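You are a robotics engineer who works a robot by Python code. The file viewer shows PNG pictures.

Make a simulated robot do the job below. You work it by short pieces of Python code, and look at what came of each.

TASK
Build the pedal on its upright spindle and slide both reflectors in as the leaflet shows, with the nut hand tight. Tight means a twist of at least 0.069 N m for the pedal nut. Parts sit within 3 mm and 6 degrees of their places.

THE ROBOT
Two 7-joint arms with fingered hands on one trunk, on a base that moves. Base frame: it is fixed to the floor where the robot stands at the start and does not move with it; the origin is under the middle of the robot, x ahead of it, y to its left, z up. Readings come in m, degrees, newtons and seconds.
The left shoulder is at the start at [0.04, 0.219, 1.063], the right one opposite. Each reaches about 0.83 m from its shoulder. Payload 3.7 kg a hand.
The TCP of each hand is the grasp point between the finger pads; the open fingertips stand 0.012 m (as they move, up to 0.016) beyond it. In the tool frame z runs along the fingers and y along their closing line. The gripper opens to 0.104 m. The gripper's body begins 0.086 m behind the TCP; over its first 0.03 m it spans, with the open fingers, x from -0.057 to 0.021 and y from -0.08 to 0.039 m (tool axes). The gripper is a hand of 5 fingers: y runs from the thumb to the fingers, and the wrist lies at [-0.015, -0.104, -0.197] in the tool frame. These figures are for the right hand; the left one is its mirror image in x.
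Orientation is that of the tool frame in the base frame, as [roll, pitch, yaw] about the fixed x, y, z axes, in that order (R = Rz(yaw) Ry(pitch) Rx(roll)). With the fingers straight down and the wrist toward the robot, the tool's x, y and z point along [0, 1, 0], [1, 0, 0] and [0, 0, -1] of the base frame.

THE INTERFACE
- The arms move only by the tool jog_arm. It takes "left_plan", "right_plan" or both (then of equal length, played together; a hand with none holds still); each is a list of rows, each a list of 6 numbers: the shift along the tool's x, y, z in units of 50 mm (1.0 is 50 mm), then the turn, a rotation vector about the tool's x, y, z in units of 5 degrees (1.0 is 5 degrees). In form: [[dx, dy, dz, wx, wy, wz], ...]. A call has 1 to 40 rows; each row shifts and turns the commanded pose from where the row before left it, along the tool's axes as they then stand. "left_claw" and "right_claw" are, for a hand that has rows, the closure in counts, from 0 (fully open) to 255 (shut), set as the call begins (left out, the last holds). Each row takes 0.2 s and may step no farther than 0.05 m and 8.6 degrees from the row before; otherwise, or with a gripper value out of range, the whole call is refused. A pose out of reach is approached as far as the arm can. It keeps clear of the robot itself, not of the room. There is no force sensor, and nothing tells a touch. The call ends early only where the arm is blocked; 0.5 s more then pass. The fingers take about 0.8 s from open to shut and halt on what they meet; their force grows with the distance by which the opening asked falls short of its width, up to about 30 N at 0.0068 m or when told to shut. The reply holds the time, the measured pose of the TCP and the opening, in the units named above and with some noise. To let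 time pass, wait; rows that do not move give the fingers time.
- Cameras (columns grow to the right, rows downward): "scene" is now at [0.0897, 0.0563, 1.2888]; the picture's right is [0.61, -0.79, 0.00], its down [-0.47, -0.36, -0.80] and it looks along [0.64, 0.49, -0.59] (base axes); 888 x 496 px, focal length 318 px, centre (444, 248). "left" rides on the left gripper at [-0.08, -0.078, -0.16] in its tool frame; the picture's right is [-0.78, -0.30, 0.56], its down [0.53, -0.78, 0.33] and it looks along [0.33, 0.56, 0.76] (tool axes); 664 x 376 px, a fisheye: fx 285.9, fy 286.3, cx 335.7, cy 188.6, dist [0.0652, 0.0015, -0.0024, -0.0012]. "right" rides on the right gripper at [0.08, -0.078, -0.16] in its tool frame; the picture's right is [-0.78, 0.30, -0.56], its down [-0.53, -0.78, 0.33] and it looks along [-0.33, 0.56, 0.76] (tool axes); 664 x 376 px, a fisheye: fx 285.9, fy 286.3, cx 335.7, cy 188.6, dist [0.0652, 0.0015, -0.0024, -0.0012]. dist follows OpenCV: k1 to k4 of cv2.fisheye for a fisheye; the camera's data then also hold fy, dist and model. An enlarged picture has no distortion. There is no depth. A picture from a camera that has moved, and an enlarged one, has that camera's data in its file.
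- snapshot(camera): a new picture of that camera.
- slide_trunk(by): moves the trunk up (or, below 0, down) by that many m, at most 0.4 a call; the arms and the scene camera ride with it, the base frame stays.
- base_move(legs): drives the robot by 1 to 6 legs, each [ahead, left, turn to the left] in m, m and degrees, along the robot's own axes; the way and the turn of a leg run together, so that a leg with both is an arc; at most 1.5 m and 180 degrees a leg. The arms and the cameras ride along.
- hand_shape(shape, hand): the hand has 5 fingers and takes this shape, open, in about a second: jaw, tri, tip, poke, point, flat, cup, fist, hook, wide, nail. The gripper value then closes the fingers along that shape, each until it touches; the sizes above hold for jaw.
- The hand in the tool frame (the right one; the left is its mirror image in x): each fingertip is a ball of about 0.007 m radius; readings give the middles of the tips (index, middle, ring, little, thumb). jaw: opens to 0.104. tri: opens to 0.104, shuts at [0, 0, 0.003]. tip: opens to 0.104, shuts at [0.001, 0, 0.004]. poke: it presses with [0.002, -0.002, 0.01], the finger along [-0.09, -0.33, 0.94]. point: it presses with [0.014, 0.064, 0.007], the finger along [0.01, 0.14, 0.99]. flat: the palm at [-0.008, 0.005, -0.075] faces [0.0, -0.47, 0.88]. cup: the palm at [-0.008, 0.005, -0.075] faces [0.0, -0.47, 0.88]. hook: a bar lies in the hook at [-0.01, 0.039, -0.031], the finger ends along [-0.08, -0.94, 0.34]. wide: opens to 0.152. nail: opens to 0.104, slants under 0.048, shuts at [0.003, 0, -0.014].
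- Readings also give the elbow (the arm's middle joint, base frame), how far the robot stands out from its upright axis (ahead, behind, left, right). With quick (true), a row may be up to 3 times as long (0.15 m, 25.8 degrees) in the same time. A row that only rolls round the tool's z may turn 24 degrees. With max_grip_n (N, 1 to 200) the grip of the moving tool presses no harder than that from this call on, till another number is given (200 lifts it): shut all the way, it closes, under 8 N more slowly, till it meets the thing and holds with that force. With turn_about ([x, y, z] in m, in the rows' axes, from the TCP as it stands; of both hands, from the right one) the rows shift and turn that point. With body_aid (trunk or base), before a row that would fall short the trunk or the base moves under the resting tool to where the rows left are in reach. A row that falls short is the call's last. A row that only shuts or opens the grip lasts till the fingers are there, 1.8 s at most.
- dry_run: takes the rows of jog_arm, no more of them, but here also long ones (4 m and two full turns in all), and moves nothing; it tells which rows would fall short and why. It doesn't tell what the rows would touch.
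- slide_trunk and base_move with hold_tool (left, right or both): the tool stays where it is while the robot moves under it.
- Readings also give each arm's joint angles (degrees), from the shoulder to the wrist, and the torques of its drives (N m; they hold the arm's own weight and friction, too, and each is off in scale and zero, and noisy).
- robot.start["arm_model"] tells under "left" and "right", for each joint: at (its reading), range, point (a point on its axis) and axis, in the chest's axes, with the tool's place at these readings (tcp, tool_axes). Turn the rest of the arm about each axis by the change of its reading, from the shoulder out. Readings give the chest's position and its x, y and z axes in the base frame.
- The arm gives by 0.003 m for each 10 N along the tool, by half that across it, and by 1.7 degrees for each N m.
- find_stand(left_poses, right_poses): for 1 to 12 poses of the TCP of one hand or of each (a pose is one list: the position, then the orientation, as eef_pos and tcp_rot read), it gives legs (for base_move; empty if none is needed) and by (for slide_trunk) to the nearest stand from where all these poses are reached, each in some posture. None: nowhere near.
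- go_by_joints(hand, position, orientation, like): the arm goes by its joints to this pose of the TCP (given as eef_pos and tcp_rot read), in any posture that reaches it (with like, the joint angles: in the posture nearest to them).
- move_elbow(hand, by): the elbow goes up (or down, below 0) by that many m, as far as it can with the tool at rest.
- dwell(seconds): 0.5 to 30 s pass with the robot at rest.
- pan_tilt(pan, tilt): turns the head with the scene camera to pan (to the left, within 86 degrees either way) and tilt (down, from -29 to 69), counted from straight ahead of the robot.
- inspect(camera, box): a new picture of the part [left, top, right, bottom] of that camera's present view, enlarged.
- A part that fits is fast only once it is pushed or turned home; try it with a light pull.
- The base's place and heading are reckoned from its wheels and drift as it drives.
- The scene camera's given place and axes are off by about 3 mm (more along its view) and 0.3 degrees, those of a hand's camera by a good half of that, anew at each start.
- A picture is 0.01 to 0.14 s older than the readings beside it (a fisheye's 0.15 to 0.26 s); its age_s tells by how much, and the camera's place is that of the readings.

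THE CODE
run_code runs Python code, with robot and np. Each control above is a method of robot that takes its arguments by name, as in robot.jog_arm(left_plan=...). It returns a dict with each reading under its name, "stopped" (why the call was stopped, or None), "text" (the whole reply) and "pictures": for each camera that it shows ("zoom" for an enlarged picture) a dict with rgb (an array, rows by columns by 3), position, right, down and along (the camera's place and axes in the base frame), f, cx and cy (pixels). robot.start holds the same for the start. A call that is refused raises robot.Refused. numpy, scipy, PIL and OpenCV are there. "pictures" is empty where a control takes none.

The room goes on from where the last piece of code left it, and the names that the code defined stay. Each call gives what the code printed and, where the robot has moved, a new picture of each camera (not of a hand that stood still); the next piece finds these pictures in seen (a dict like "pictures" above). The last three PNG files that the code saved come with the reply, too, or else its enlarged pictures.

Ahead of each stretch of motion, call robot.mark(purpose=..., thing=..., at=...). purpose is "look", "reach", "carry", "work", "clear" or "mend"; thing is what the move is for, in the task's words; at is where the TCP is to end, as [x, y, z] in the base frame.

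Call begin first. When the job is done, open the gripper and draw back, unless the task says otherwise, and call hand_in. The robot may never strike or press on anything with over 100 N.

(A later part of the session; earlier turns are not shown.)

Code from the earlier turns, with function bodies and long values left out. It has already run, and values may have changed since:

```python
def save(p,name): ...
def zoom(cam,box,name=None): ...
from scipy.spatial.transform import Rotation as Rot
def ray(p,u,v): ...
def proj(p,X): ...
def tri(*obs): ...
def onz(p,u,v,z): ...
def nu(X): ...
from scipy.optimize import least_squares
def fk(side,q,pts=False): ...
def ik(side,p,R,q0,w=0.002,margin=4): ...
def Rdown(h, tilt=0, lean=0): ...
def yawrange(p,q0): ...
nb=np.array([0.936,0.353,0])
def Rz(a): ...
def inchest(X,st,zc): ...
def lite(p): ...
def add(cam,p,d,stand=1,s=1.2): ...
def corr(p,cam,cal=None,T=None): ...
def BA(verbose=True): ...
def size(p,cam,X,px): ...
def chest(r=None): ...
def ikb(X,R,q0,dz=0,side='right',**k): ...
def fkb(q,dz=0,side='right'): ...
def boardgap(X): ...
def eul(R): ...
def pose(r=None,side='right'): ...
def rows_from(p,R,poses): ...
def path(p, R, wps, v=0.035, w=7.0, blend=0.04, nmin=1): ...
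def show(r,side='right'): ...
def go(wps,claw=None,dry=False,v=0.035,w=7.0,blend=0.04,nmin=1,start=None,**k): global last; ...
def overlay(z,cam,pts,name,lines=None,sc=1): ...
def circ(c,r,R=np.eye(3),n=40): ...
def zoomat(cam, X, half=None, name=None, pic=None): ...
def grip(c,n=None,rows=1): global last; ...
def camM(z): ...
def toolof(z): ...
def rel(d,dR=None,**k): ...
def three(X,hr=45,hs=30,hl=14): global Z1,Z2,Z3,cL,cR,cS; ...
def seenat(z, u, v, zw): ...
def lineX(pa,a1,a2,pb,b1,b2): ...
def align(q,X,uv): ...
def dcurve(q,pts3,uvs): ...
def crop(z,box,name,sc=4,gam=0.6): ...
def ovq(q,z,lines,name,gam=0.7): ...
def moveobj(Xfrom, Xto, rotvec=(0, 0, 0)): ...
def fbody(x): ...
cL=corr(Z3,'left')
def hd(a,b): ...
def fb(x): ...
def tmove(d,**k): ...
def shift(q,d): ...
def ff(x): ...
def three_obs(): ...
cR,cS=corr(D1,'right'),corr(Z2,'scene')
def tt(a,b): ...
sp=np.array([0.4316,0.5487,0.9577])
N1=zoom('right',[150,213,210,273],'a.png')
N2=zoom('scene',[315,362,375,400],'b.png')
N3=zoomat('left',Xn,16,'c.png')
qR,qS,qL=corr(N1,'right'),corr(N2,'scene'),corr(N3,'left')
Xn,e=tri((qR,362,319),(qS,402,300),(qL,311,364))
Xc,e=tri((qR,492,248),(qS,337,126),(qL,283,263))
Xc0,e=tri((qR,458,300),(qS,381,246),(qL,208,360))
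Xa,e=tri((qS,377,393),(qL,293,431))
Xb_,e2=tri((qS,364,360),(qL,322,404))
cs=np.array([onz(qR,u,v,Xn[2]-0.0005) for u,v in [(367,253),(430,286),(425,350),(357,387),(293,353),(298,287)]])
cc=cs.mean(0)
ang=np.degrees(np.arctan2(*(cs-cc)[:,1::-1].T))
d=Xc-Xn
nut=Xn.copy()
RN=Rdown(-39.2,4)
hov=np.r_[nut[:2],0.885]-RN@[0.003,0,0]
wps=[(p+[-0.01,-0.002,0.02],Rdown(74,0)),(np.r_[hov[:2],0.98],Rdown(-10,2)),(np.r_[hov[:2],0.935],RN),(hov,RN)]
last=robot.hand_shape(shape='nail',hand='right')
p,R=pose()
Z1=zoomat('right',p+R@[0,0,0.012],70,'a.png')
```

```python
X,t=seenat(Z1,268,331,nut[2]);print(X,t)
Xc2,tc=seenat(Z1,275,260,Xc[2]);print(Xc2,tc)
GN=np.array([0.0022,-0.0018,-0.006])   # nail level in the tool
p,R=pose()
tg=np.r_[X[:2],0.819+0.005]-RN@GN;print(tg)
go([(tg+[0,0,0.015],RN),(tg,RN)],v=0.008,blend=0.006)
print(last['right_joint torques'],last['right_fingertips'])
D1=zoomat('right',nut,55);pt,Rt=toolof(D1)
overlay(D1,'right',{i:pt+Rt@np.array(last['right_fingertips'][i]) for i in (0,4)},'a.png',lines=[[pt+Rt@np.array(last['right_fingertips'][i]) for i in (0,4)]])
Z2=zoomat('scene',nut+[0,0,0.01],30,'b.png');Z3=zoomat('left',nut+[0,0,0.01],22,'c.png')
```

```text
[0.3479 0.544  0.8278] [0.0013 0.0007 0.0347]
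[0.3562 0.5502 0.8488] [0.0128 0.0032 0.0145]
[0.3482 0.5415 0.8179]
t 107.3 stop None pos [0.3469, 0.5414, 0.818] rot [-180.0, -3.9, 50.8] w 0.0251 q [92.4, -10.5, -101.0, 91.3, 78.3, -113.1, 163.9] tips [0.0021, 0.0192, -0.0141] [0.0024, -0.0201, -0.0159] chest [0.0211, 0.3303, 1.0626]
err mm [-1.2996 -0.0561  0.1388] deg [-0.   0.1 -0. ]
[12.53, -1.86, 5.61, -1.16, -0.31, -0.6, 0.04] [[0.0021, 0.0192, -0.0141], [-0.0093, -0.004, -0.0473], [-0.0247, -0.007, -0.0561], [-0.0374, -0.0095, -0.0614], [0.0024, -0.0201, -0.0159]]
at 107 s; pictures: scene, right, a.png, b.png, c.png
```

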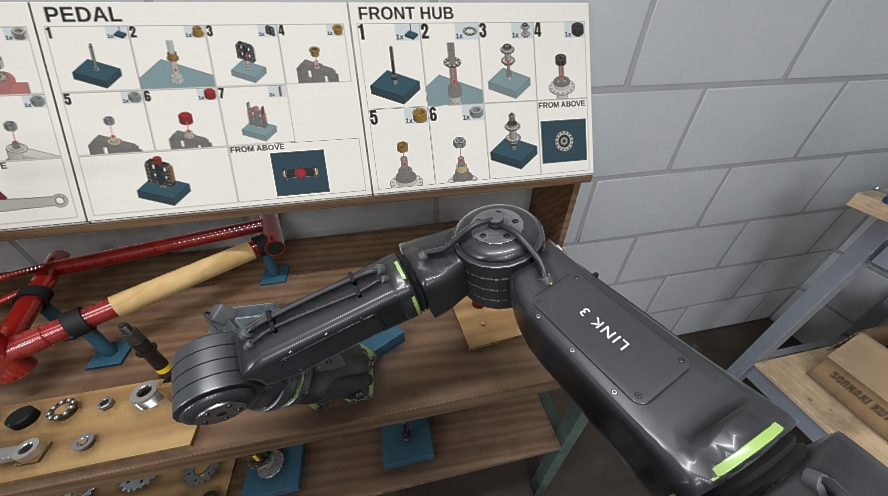

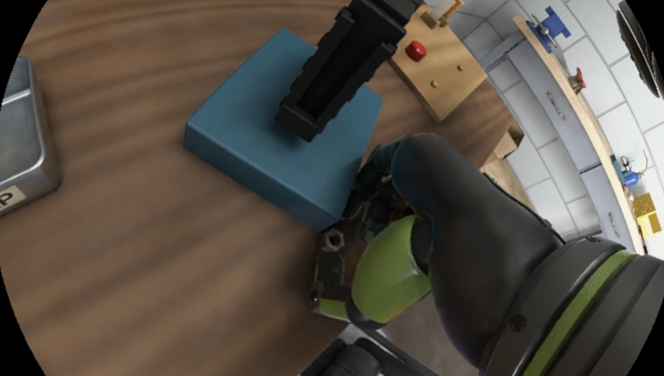

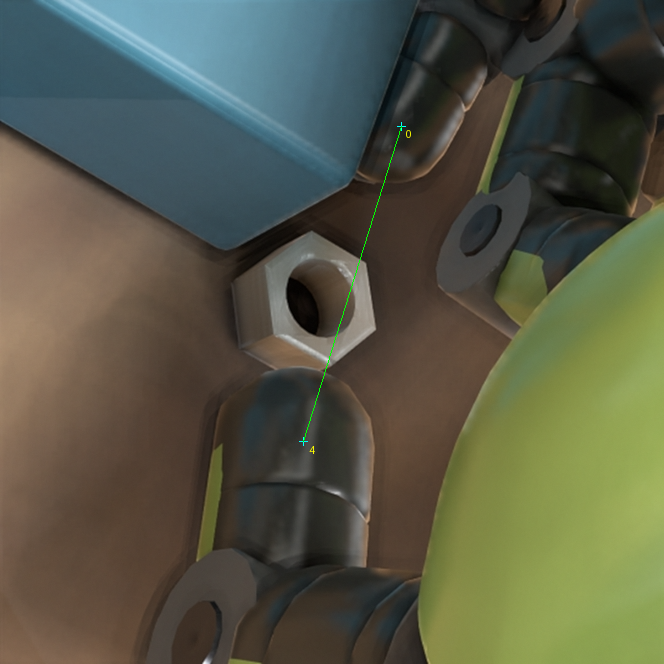

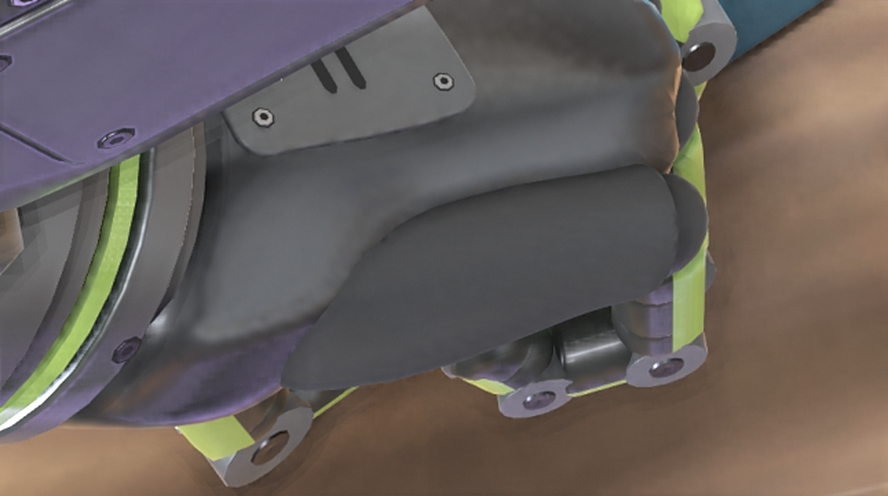

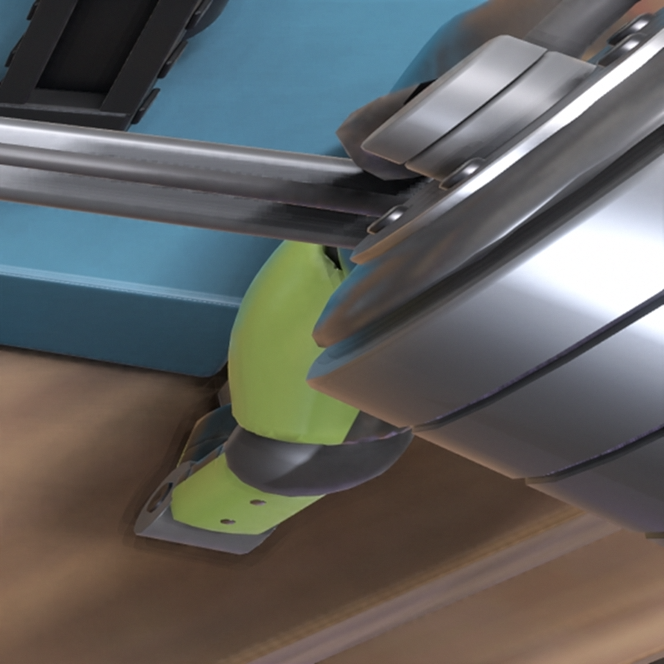

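```python
p,R=pose()
go([(p-[0,0,0.0062],R)],v=0.0035)
print(last['right_joint torques'],last['right_fingertips'])
D1=zoomat('right',nut,55);pt,Rt=toolof(D1);print(pt)
overlay(D1,'right',{i:pt+Rt@np.array(last['right_fingertips'][i]) for i in (0,4)},'a.png',lines=[[pt+Rt@np.array(last['right_fingertips'][i]) for i in (0,4)]])
Z2=zoomat('scene',nut+[0,0,0.01],30,'b.png')
```

```text
t 108.0 stop None pos [0.3493, 0.5411, 0.8126] rot [179.9, -3.9, 50.8] w 0.0252 q [90.7, -10.4, -100.6, 91.1, 76.6, -113.8, 163.7] tips [0.0021, 0.0192, -0.0141] [0.0024, -0.0201, -0.0159] chest [0.0217, 0.3294, 1.063]
err mm [ 2.4 -0.3  0.8] deg [ 0.1 -0.   0. ]
[11.72, -1.96, 4.56, -1.14, -0.25, -0.34, 0.0] [[0.0021, 0.0192, -0.0141], [-0.0093, -0.004, -0.0473], [-0.0247, -0.007, -0.0561], [-0.0374, -0.0095, -0.0614], [0.0024, -0.0201, -0.0159]]
[0.3512 0.5396 0.8137]
at 108 s; pictures: scene, right, a.png, b.png
```

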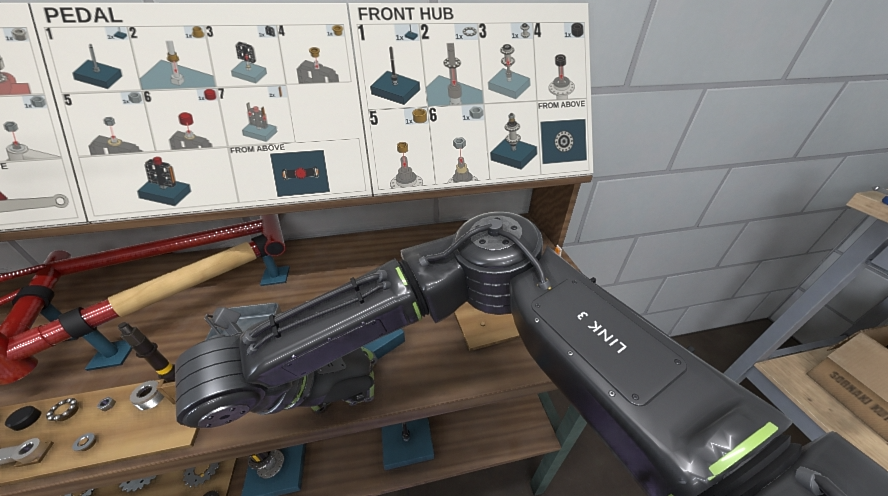

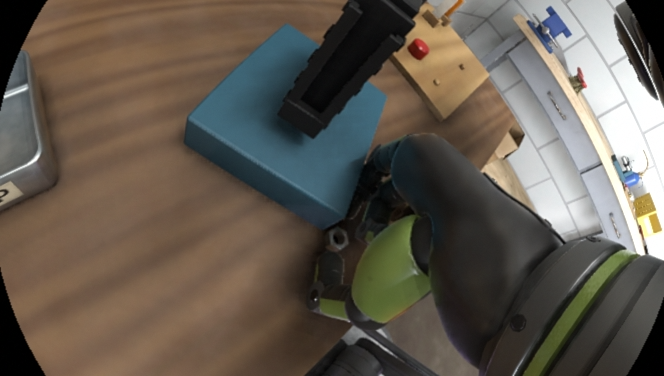

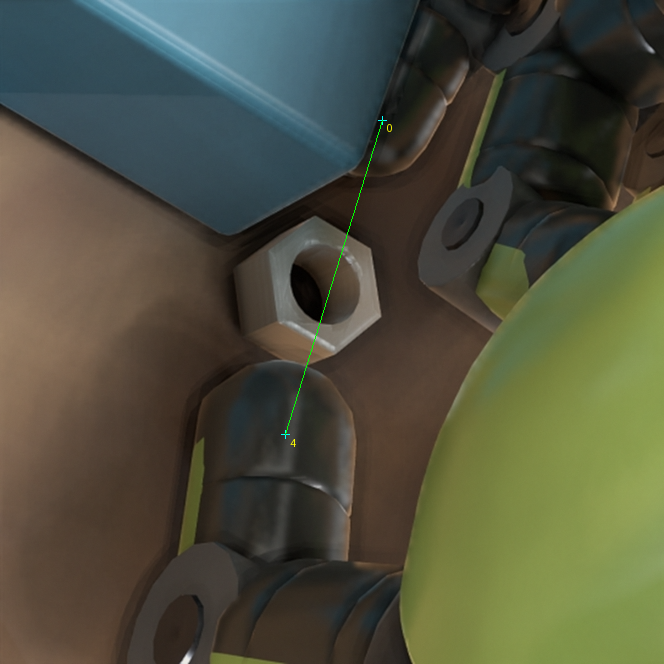

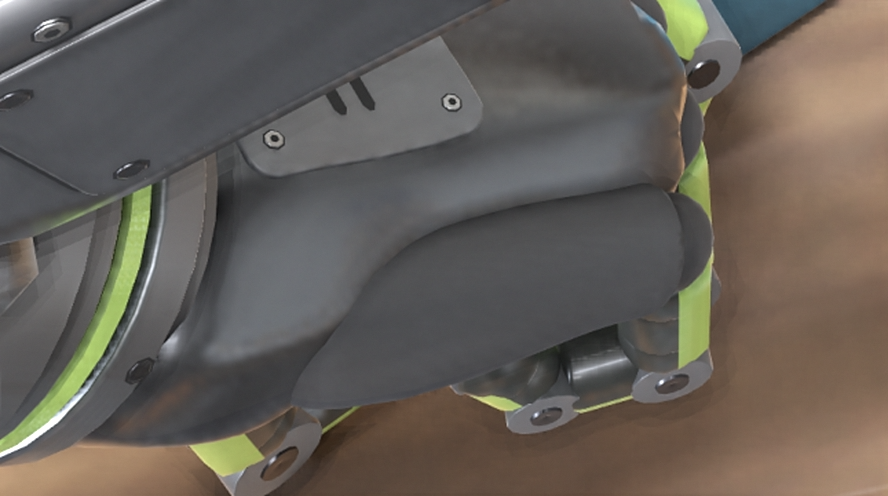

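```python
last=robot.jog_arm(right_plan=[[0,0,0.012,0,0,0],[0]*6],right_claw=255,max_grip_n=5);show(last);print(last['right_joint torques'])
D0=zoomat('right',nut,45,'c.png')
p,R=pose()
go([(p+[-0.001,-0.001,0.024],R)],v=0.008)
D1=zoomat('right',nut+[0,0,0.024],45,'a.png')
Z2=zoomat('scene',nut+[0,0,0.02],30,'b.png')
```

```text
t 108.9 stop None pos [0.35, 0.5401, 0.8126] rot [179.8, -4.0, 50.7] w 0.0142 q [90.7, -10.4, -100.6, 91.1, 76.5, -113.9, 163.7] tips [0.0029, 0.0125, -0.0141] [0.0024, -0.0172, -0.0153] chest [0.0218, 0.329, 1.0629]
[11.56, -2.72, 4.86, -0.85, 0.12, 0.11, -0.08]
t 110.5 stop None pos [0.3492, 0.5404, 0.8346] rot [179.9, -4.0, 51.0] w 0.0064 q [92.6, -10.0, -98.1, 92.0, 78.3, -115.9, 163.3] tips [0.004, 0.0085, -0.0128] [0.0025, -0.014, -0.0148] chest [0.0218, 0.3295, 1.0629]
err mm [ 0.2  1.3 -2. ] deg [-0.1209 -0.0008  0.2993]
at 110 s; pictures: scene, right, c.png, a.png, b.png
```

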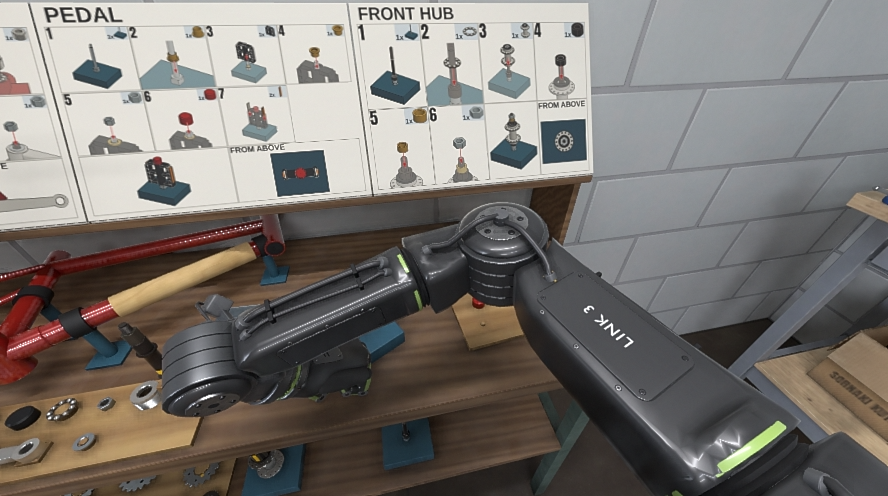

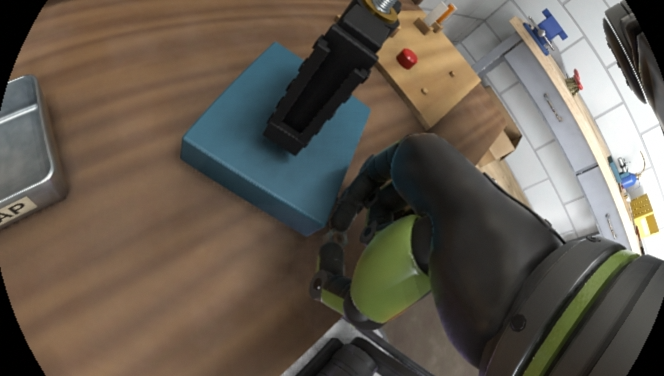

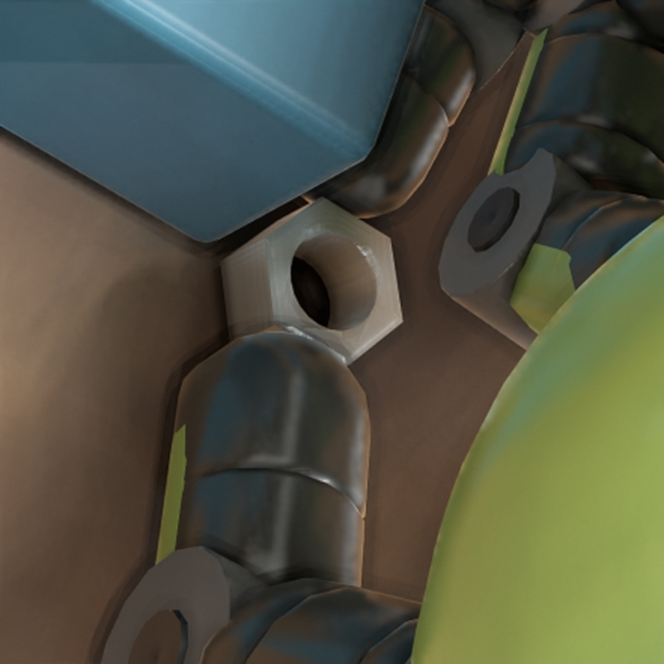

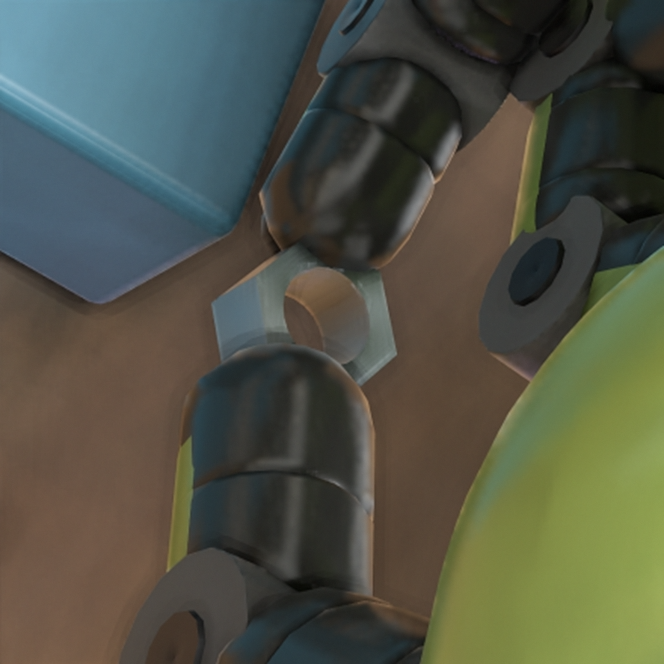

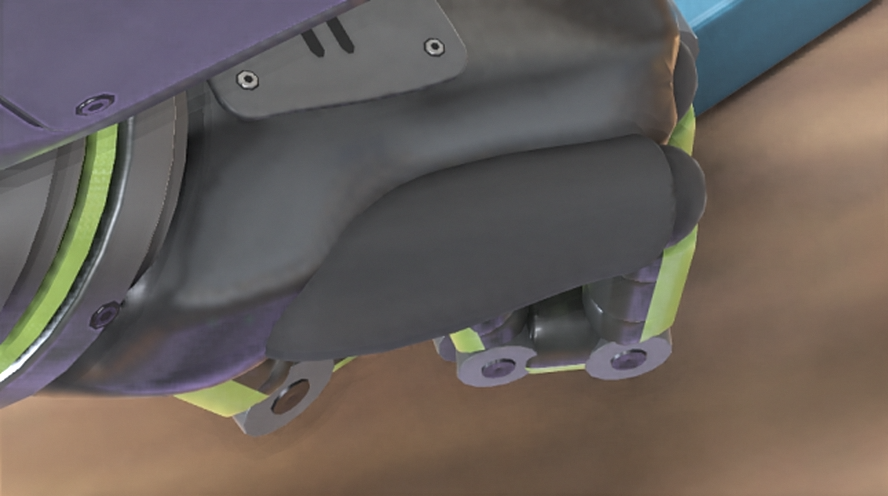

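```python
box=[305,212,361,268]
Ka=zoom('right',box,'a.png')
last=robot.dwell(seconds=2.0);show(last)
Kb=zoom('right',box,'b.png')
Z3=zoomat('left',nut+[0,0,0.024],16,'c.png')
```

```text
t 112.5 stop None pos [0.3494, 0.5405, 0.8344] rot [179.9, -4.1, 50.8] w 0.0064 q [92.6, -9.9, -98.1, 92.0, 78.3, -115.9, 163.3] tips [0.004, 0.0085, -0.0128] [0.0025, -0.014, -0.0148] chest [0.0218, 0.3296, 1.0629]
at 112 s; pictures: scene, a.png, b.png, c.png
```

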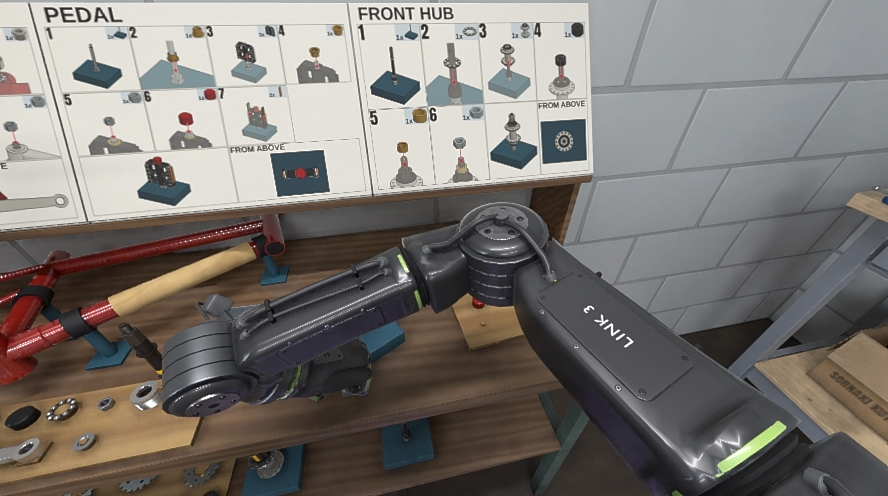

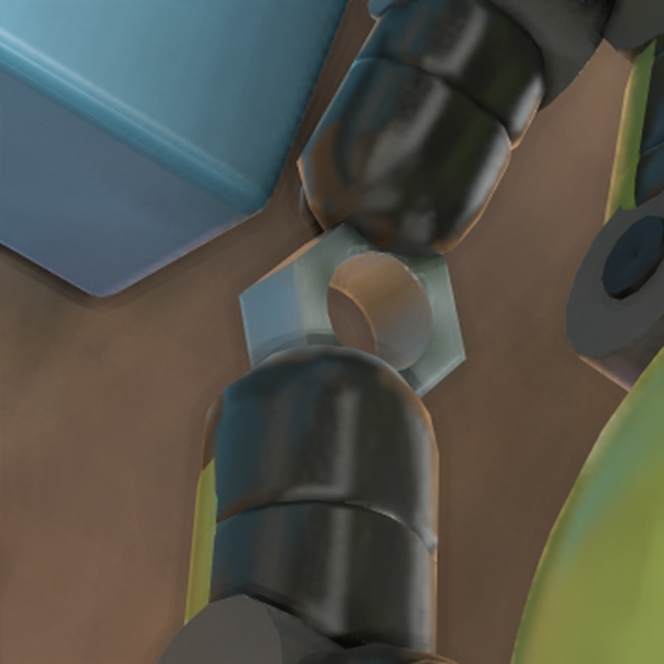

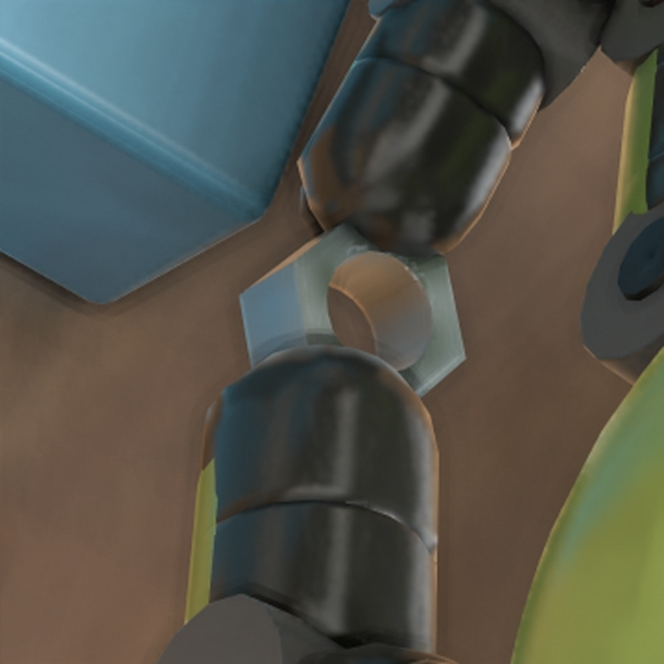

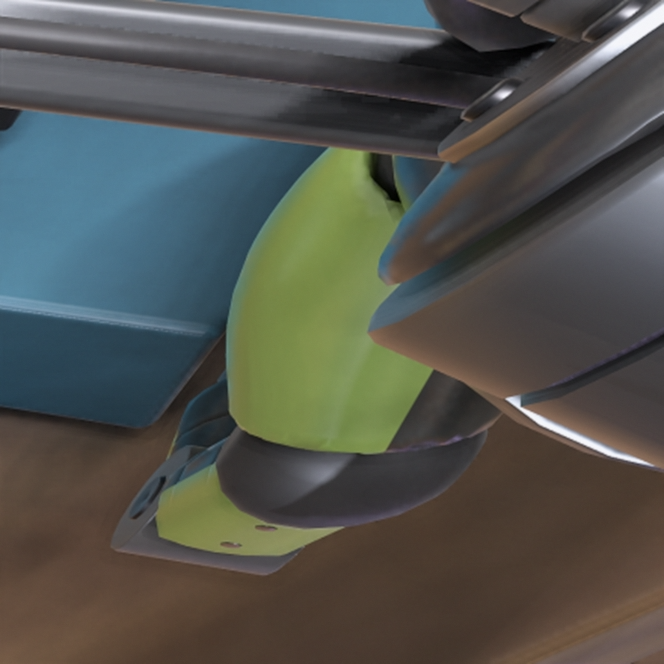

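```python
p,R=pose();RS=Rdown(85,4)
bN=np.array([0.0025,-0.0028,-0.0055])
tgt=sp+[0,0,0.007]-RS@bN;print(tgt)
robot.mark(purpose='carry',thing='pedal nut',at=(tgt-[0,0,0.008]).round(4).tolist())
wps=[(p+[-0.006,-0.012,0.06],Rdown(-27,4)),(p+[0.0,-0.012,0.145],Rdown(-8,4)),(tgt+[-0.012,-0.003,0.02],Rdown(72,4)),(tgt,RS)]
go(wps,v=0.02,w=6,blend=0.02)
three(sp+[0,0,0.006],hr=36,hs=20,hl=11)
```

```text
[0.4339 0.5513 0.959 ]
t 117.6 stop None pos [0.4329, 0.5519, 0.9596] rot [179.5, -4.3, 175.1] w 0.0082 q [99.6, 25.1, -85.4, 95.8, 96.4, -60.1, 12.2] tips [0.004, 0.0085, -0.0128] [0.0019, -0.0159, -0.0146] chest [0.0221, 0.3288, 1.0611]
err mm [-1.0463  0.5946  0.561 ] deg [ 0.4928 -0.3004  0.0984]
at 118 s; pictures: scene, right, a.png, b.png, c.png
```

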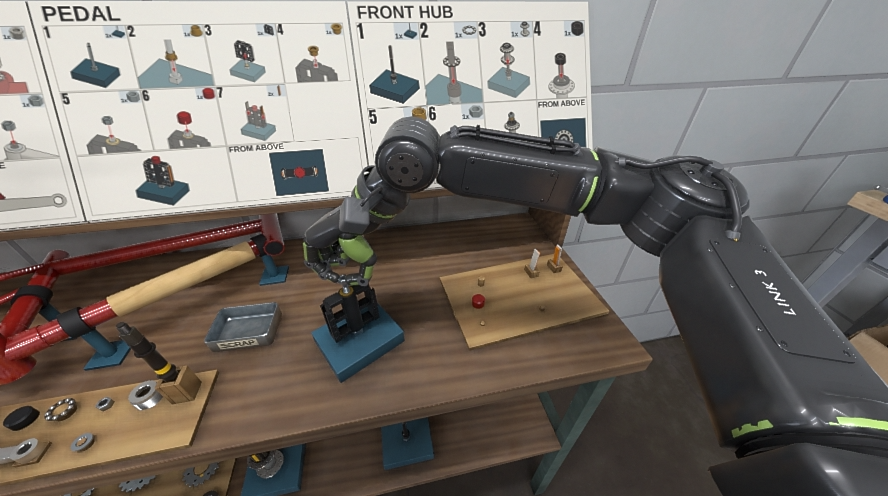

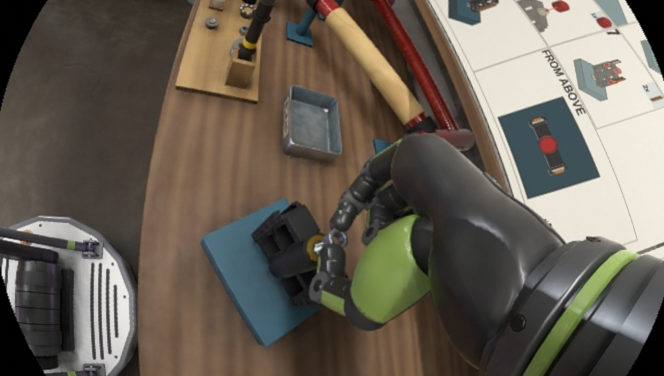

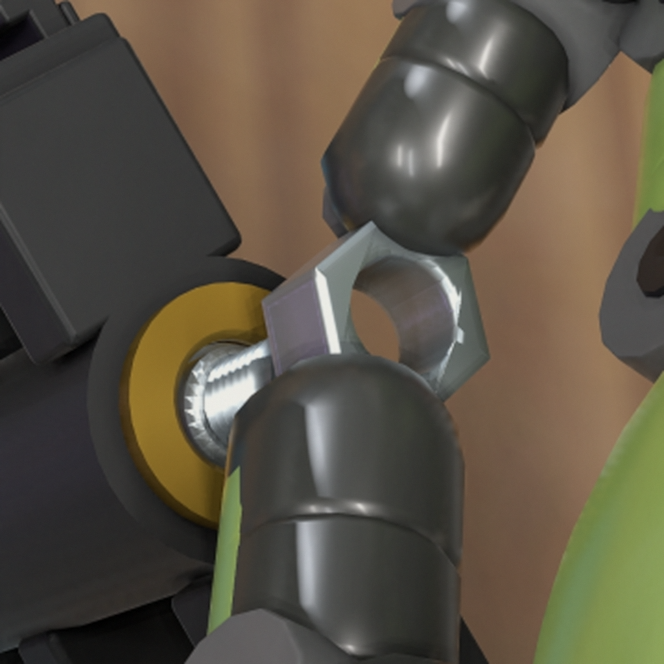

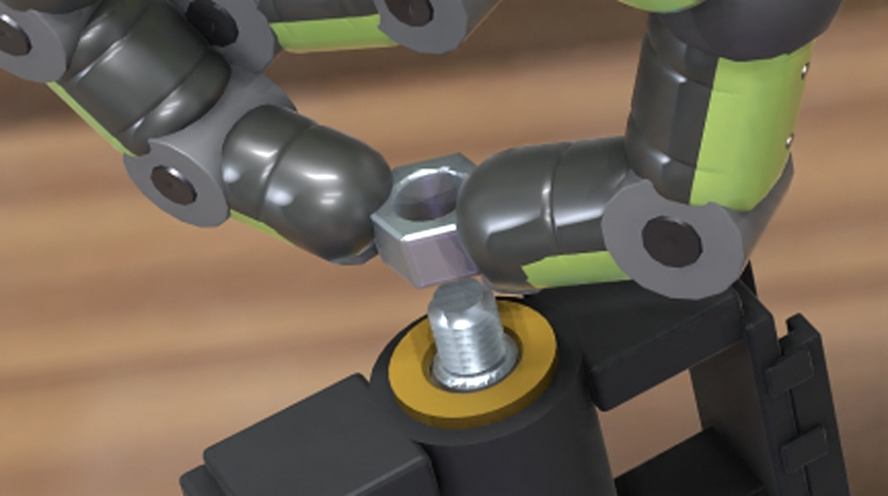

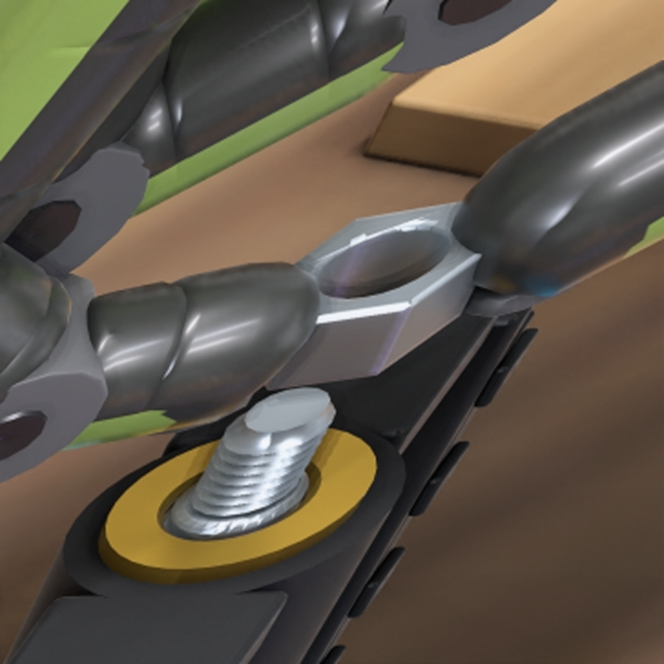

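```python
qS=align(cS,sp,(459,295));qL=align(cL,sp,(288,412));fl=sp-[0,0,0.0103]
sr=least_squares(lambda d:dcurve(shift(cR,d),circ(fl,0.0098),[(131,400),(140,345),(170,300),(215,282),(260,290),(145,455),(175,500),(215,528)]),[0,0],x_scale=.001);qR=shift(cR,sr.x);print(sr.x,sr.fun)
print(proj(qS,fl),proj(qL,fl))
def hexp(x,az,top):
    Rb=Rot.from_rotvec([x[3],x[4],0]).as_matrix();a=np.radians(az+x[5]*1000)
    return x[:3]+Rb@np.array([0.0075*np.cos(a),0.0075*np.sin(a),x[6] if top else 0])
ob=[(qR,115,1,373,221),(qR,175,1,316,270),(qR,55,1,468,256),(qR,355,1,490,360),(qR,175,0,263,302),
    (qS,115,1,372,215),(qS,175,1,400,241),(qS,355,1,459,152),(qS,175,0,417,288),
    (qL,175,1,410,308),(qL,235,1,482,255),(qL,115,1,318,323),(qL,355,1,357,219),(qL,175,0,375,375),(qL,235,0,460,312)]
s=least_squares(lambda x:np.concatenate([proj(q,hexp(x,az,t))-[u,v] for q,az,t,u,v in ob]),np.r_[sp+[0,0,0.007],0,0,0,0.008],x_scale=0.001)
x=s.x;print('bottom',(x[:3]-sp)*1000,'tilt',np.degrees(x[3:5]),'yaw',x[5]*1000,'H',x[6]*1000,s.fun.round(0))
LL=[[hexp(x,az,t) for az in range(115,476,60)] for t in (0,1)]+[circ(sp,0.003),circ(fl,0.0098)]
ovq(qR,Z1,LL,'a.png',1);ovq(qS,Z2,LL,'b.png',1);ovq(qL,Z3,LL,'c.png',1)
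```

```text
[-0.0003 -0.0021] [-1.5684 -0.6488  3.0168  2.2621 -1.6974 -2.2826  0.3048  3.8206]
[475.3419 355.8885] [242.2048 496.0522]
bottom [-1.1825 -0.4159 10.1505] tilt [ 0.3652 -2.6549] yaw 3.108748409589034 H 7.130778972844576 [  6.  -4.  -6.   7.  -0.   3.   1.   2.   3.   1.  -9.  -2.   1.   4.  -2.   1.  -3.  -1.   5.   2.  15.  -5. -13.   1.  -2.   2.   1.  -2.  -4.   3.]
at 118 s; pictures: a.png, b.png, c.png
```

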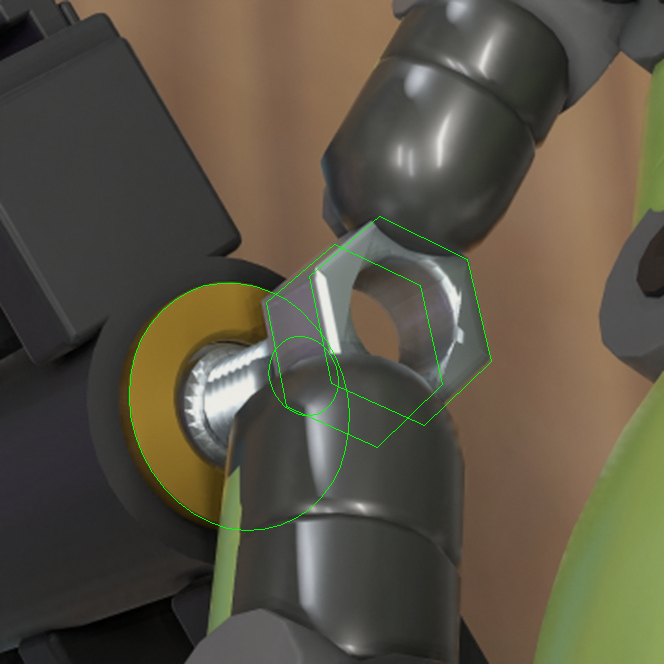

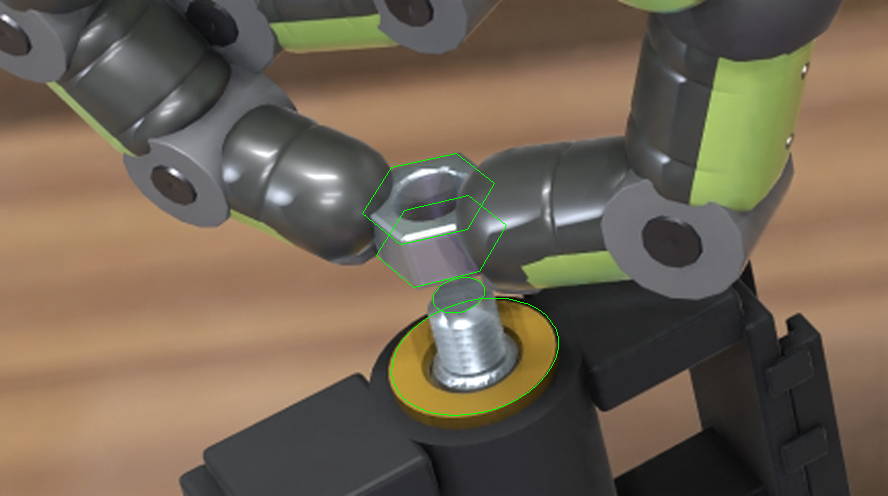

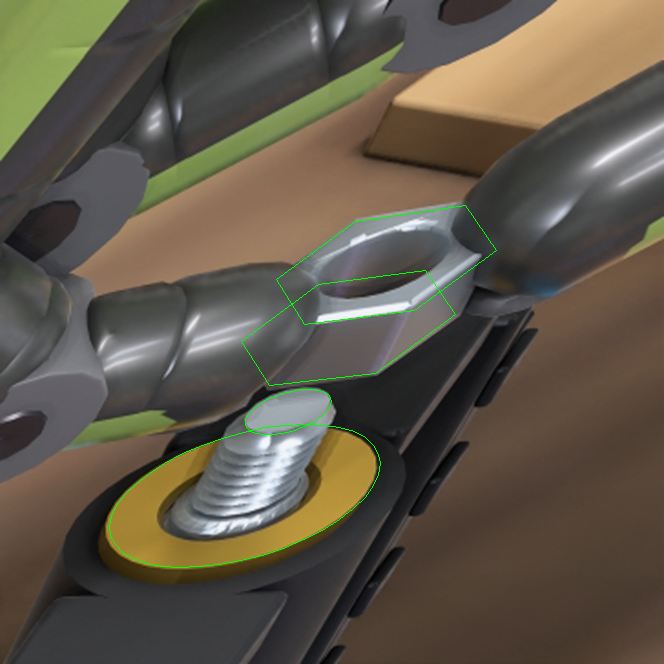

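```python
p1,R1=moveobj(x[:3],sp+[0,0,0.0025],(-0.3,2.0,0))
go([(p1,R1)],v=0.003)
three(sp+[0,0,0.002],hr=36,hs=20,hl=11)
```

```text
t 118.6 stop None pos [0.4339, 0.5514, 0.9521] rot [-179.5, -5.7, 175.0] w 0.0082 q [98.5, 24.7, -85.4, 94.5, 97.3, -60.4, 11.2] tips [0.004, 0.0085, -0.0128] [0.0019, -0.0159, -0.0146] chest [0.0219, 0.3288, 1.0611]
err mm [ 0.1073 -0.8725  0.2509] deg [-0.5216  0.5667 -0.0585]
at 119 s; pictures: scene, right, a.png, b.png, c.png
```

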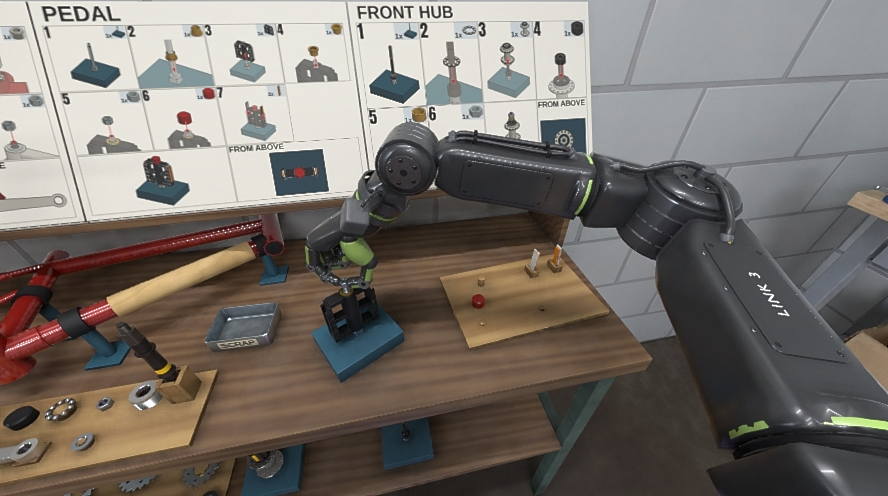

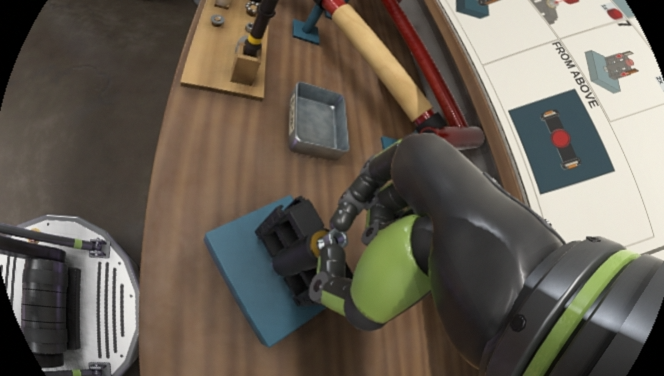

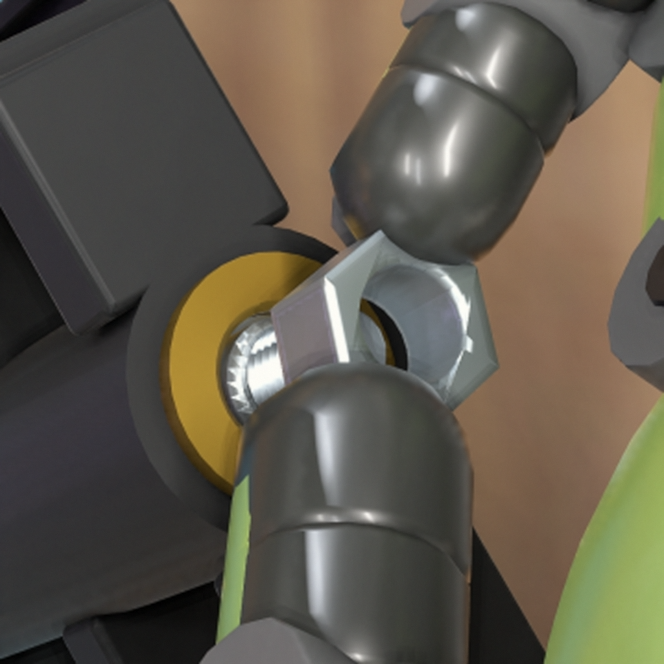

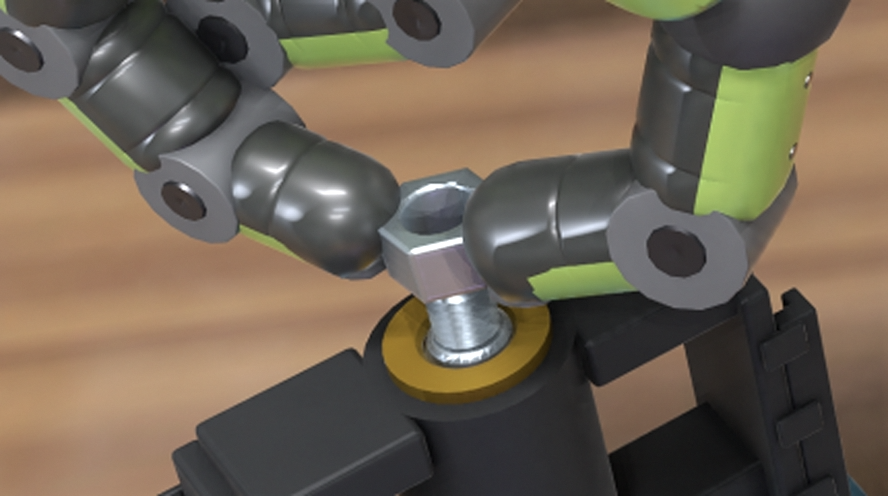

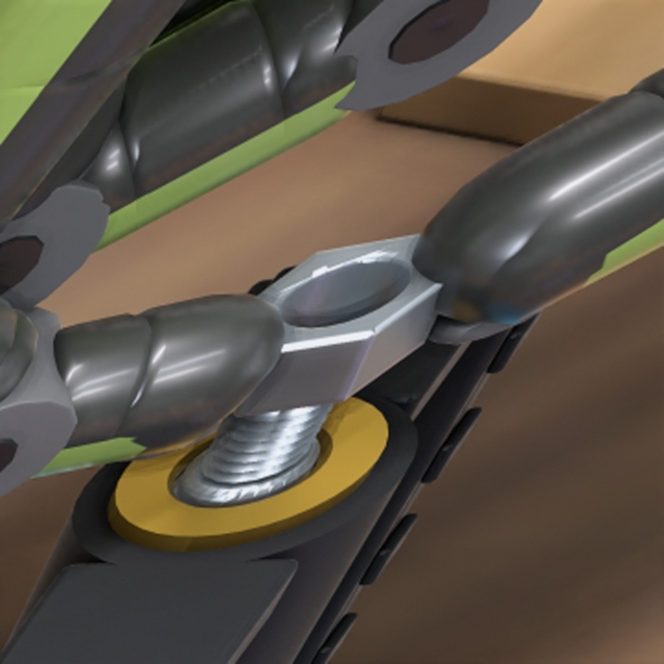

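```python
def alignc(q,c,r,pts):
    s=least_squares(lambda d:dcurve(shift(q,d),circ(c,r),pts),[0,0],x_scale=.001);return shift(q,s.x)
qR=alignc(cR,fl,0.0098,[(172,365),(183,310),(215,270),(260,252),(300,255),(190,440),(232,497)])
qS=alignc(cS,fl,0.0098,[(383,345),(392,318),(400,378),(440,392),(490,385),(530,360),(550,320)])
qL=alignc(cL,fl,0.0098,[(115,505),(130,465),(140,532),(200,537),(280,520),(350,483),(388,430),(370,403)])
ob=[(qR,115,1,381,230),(qR,175,1,325,279),(qR,55,1,476,265),(qR,355,1,498,368),(qR,175,0,272,310),
    (qS,175,1,410,255),(qS,355,1,468,167),(qS,175,0,427,302),(qS,115,0,388,270),
    (qL,175,1,373,338),(qL,355,1,320,250),(qL,175,0,340,403),(qL,235,0,422,342)]
s=least_squares(lambda x:np.concatenate([proj(q,hexp(x,az,t))-[u,v] for q,az,t,u,v in ob]),np.r_[sp+[0,0,0.003],0,0,0,0.007],x_scale=0.001)
x=s.x;print('bottom',(x[:3]-sp)*1000,'tilt',np.degrees(x[3:5]),'yaw',x[5]*1000,'H',x[6]*1000,s.fun.round(0))
LL=[[hexp(x,az,t) for az in range(115,476,60)] for t in (0,1)]+[circ(sp,0.003),circ(fl,0.0098),circ(sp-[0,0,0.009],0.004),circ(x[:3]-[0,0,.0005],0.0042)]
ovq(qR,Z1,LL,'a.png',1);ovq(qS,Z2,LL,'b.png',1);ovq(qL,Z3,LL,'c.png',1)
```

```text
bottom [ 0.3158 -0.8574  2.0031] tilt [-2.0901 -1.2169] yaw 2.036106731688257 H 7.401079428576495 [ 7. -7. -6.  1.  1.  2.  2.  1.  1.  0.  1.  4.  1.  2. -1.  1.  2.  3.  1.  0. -1.  1.  1. -3.  0.  0.]
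at 119 s; pictures: a.png, b.png, c.png
```

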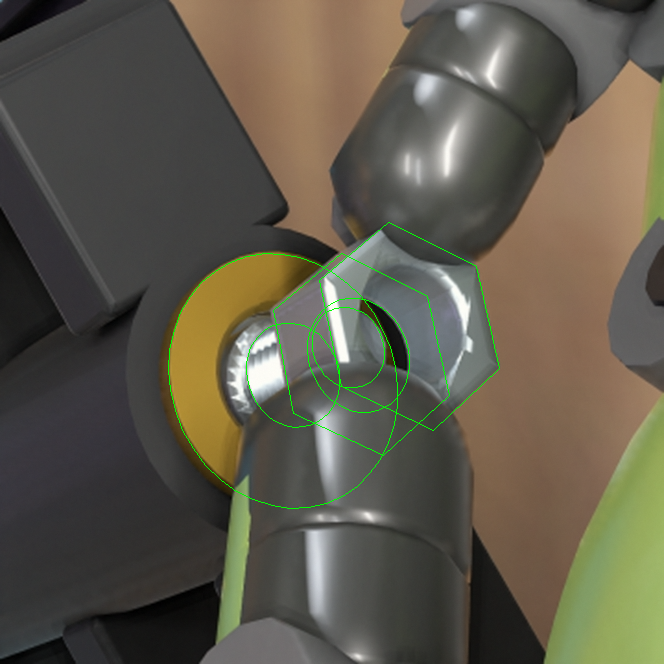

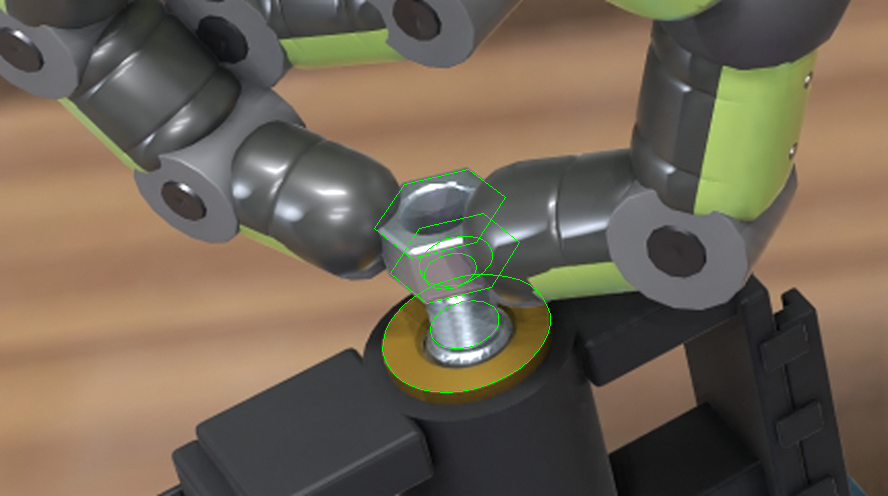

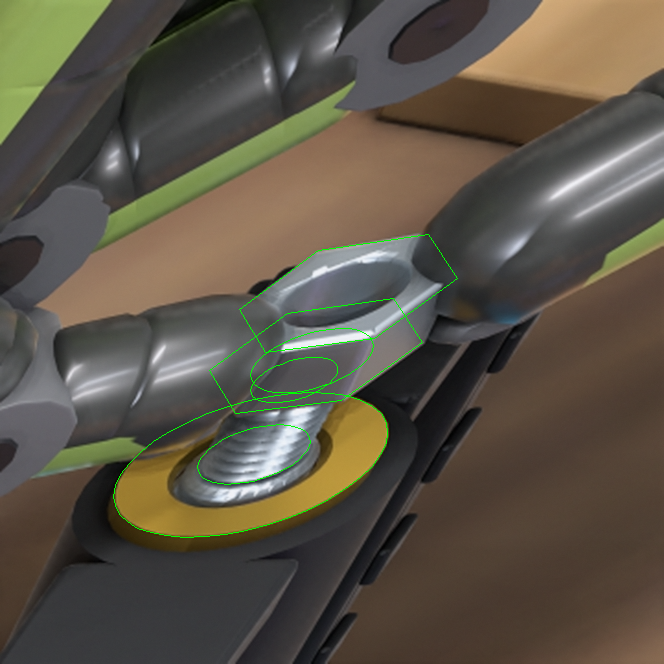

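```python
p,R=pose()
go([(p+[-0.0003,0.0009,-0.001],R),(p+[-0.0003,0.0009,-0.0045],R)],v=0.0016,blend=0.0005)
print(last['right_joint torques'])
three(sp+[0,0,0.0],hr=36,hs=20,hl=11)
```

```text
t 119.8 stop None pos [0.4339, 0.5512, 0.947] rot [-179.4, -5.7, 174.9] w 0.0084 q [98.0, 24.7, -85.7, 94.8, 96.8, -60.0, 11.4] tips [0.0033, 0.0089, -0.0143] [0.0019, -0.0159, -0.0146] chest [0.0219, 0.3287, 1.0611]
err mm [ 0.3 -1.1 -0.6] deg [-0.0901 -0.001  -0.0995]
[15.0, -2.34, 7.02, -1.54, -0.07, 0.99, 0.13]
at 120 s; pictures: scene, right, a.png, b.png, c.png
```

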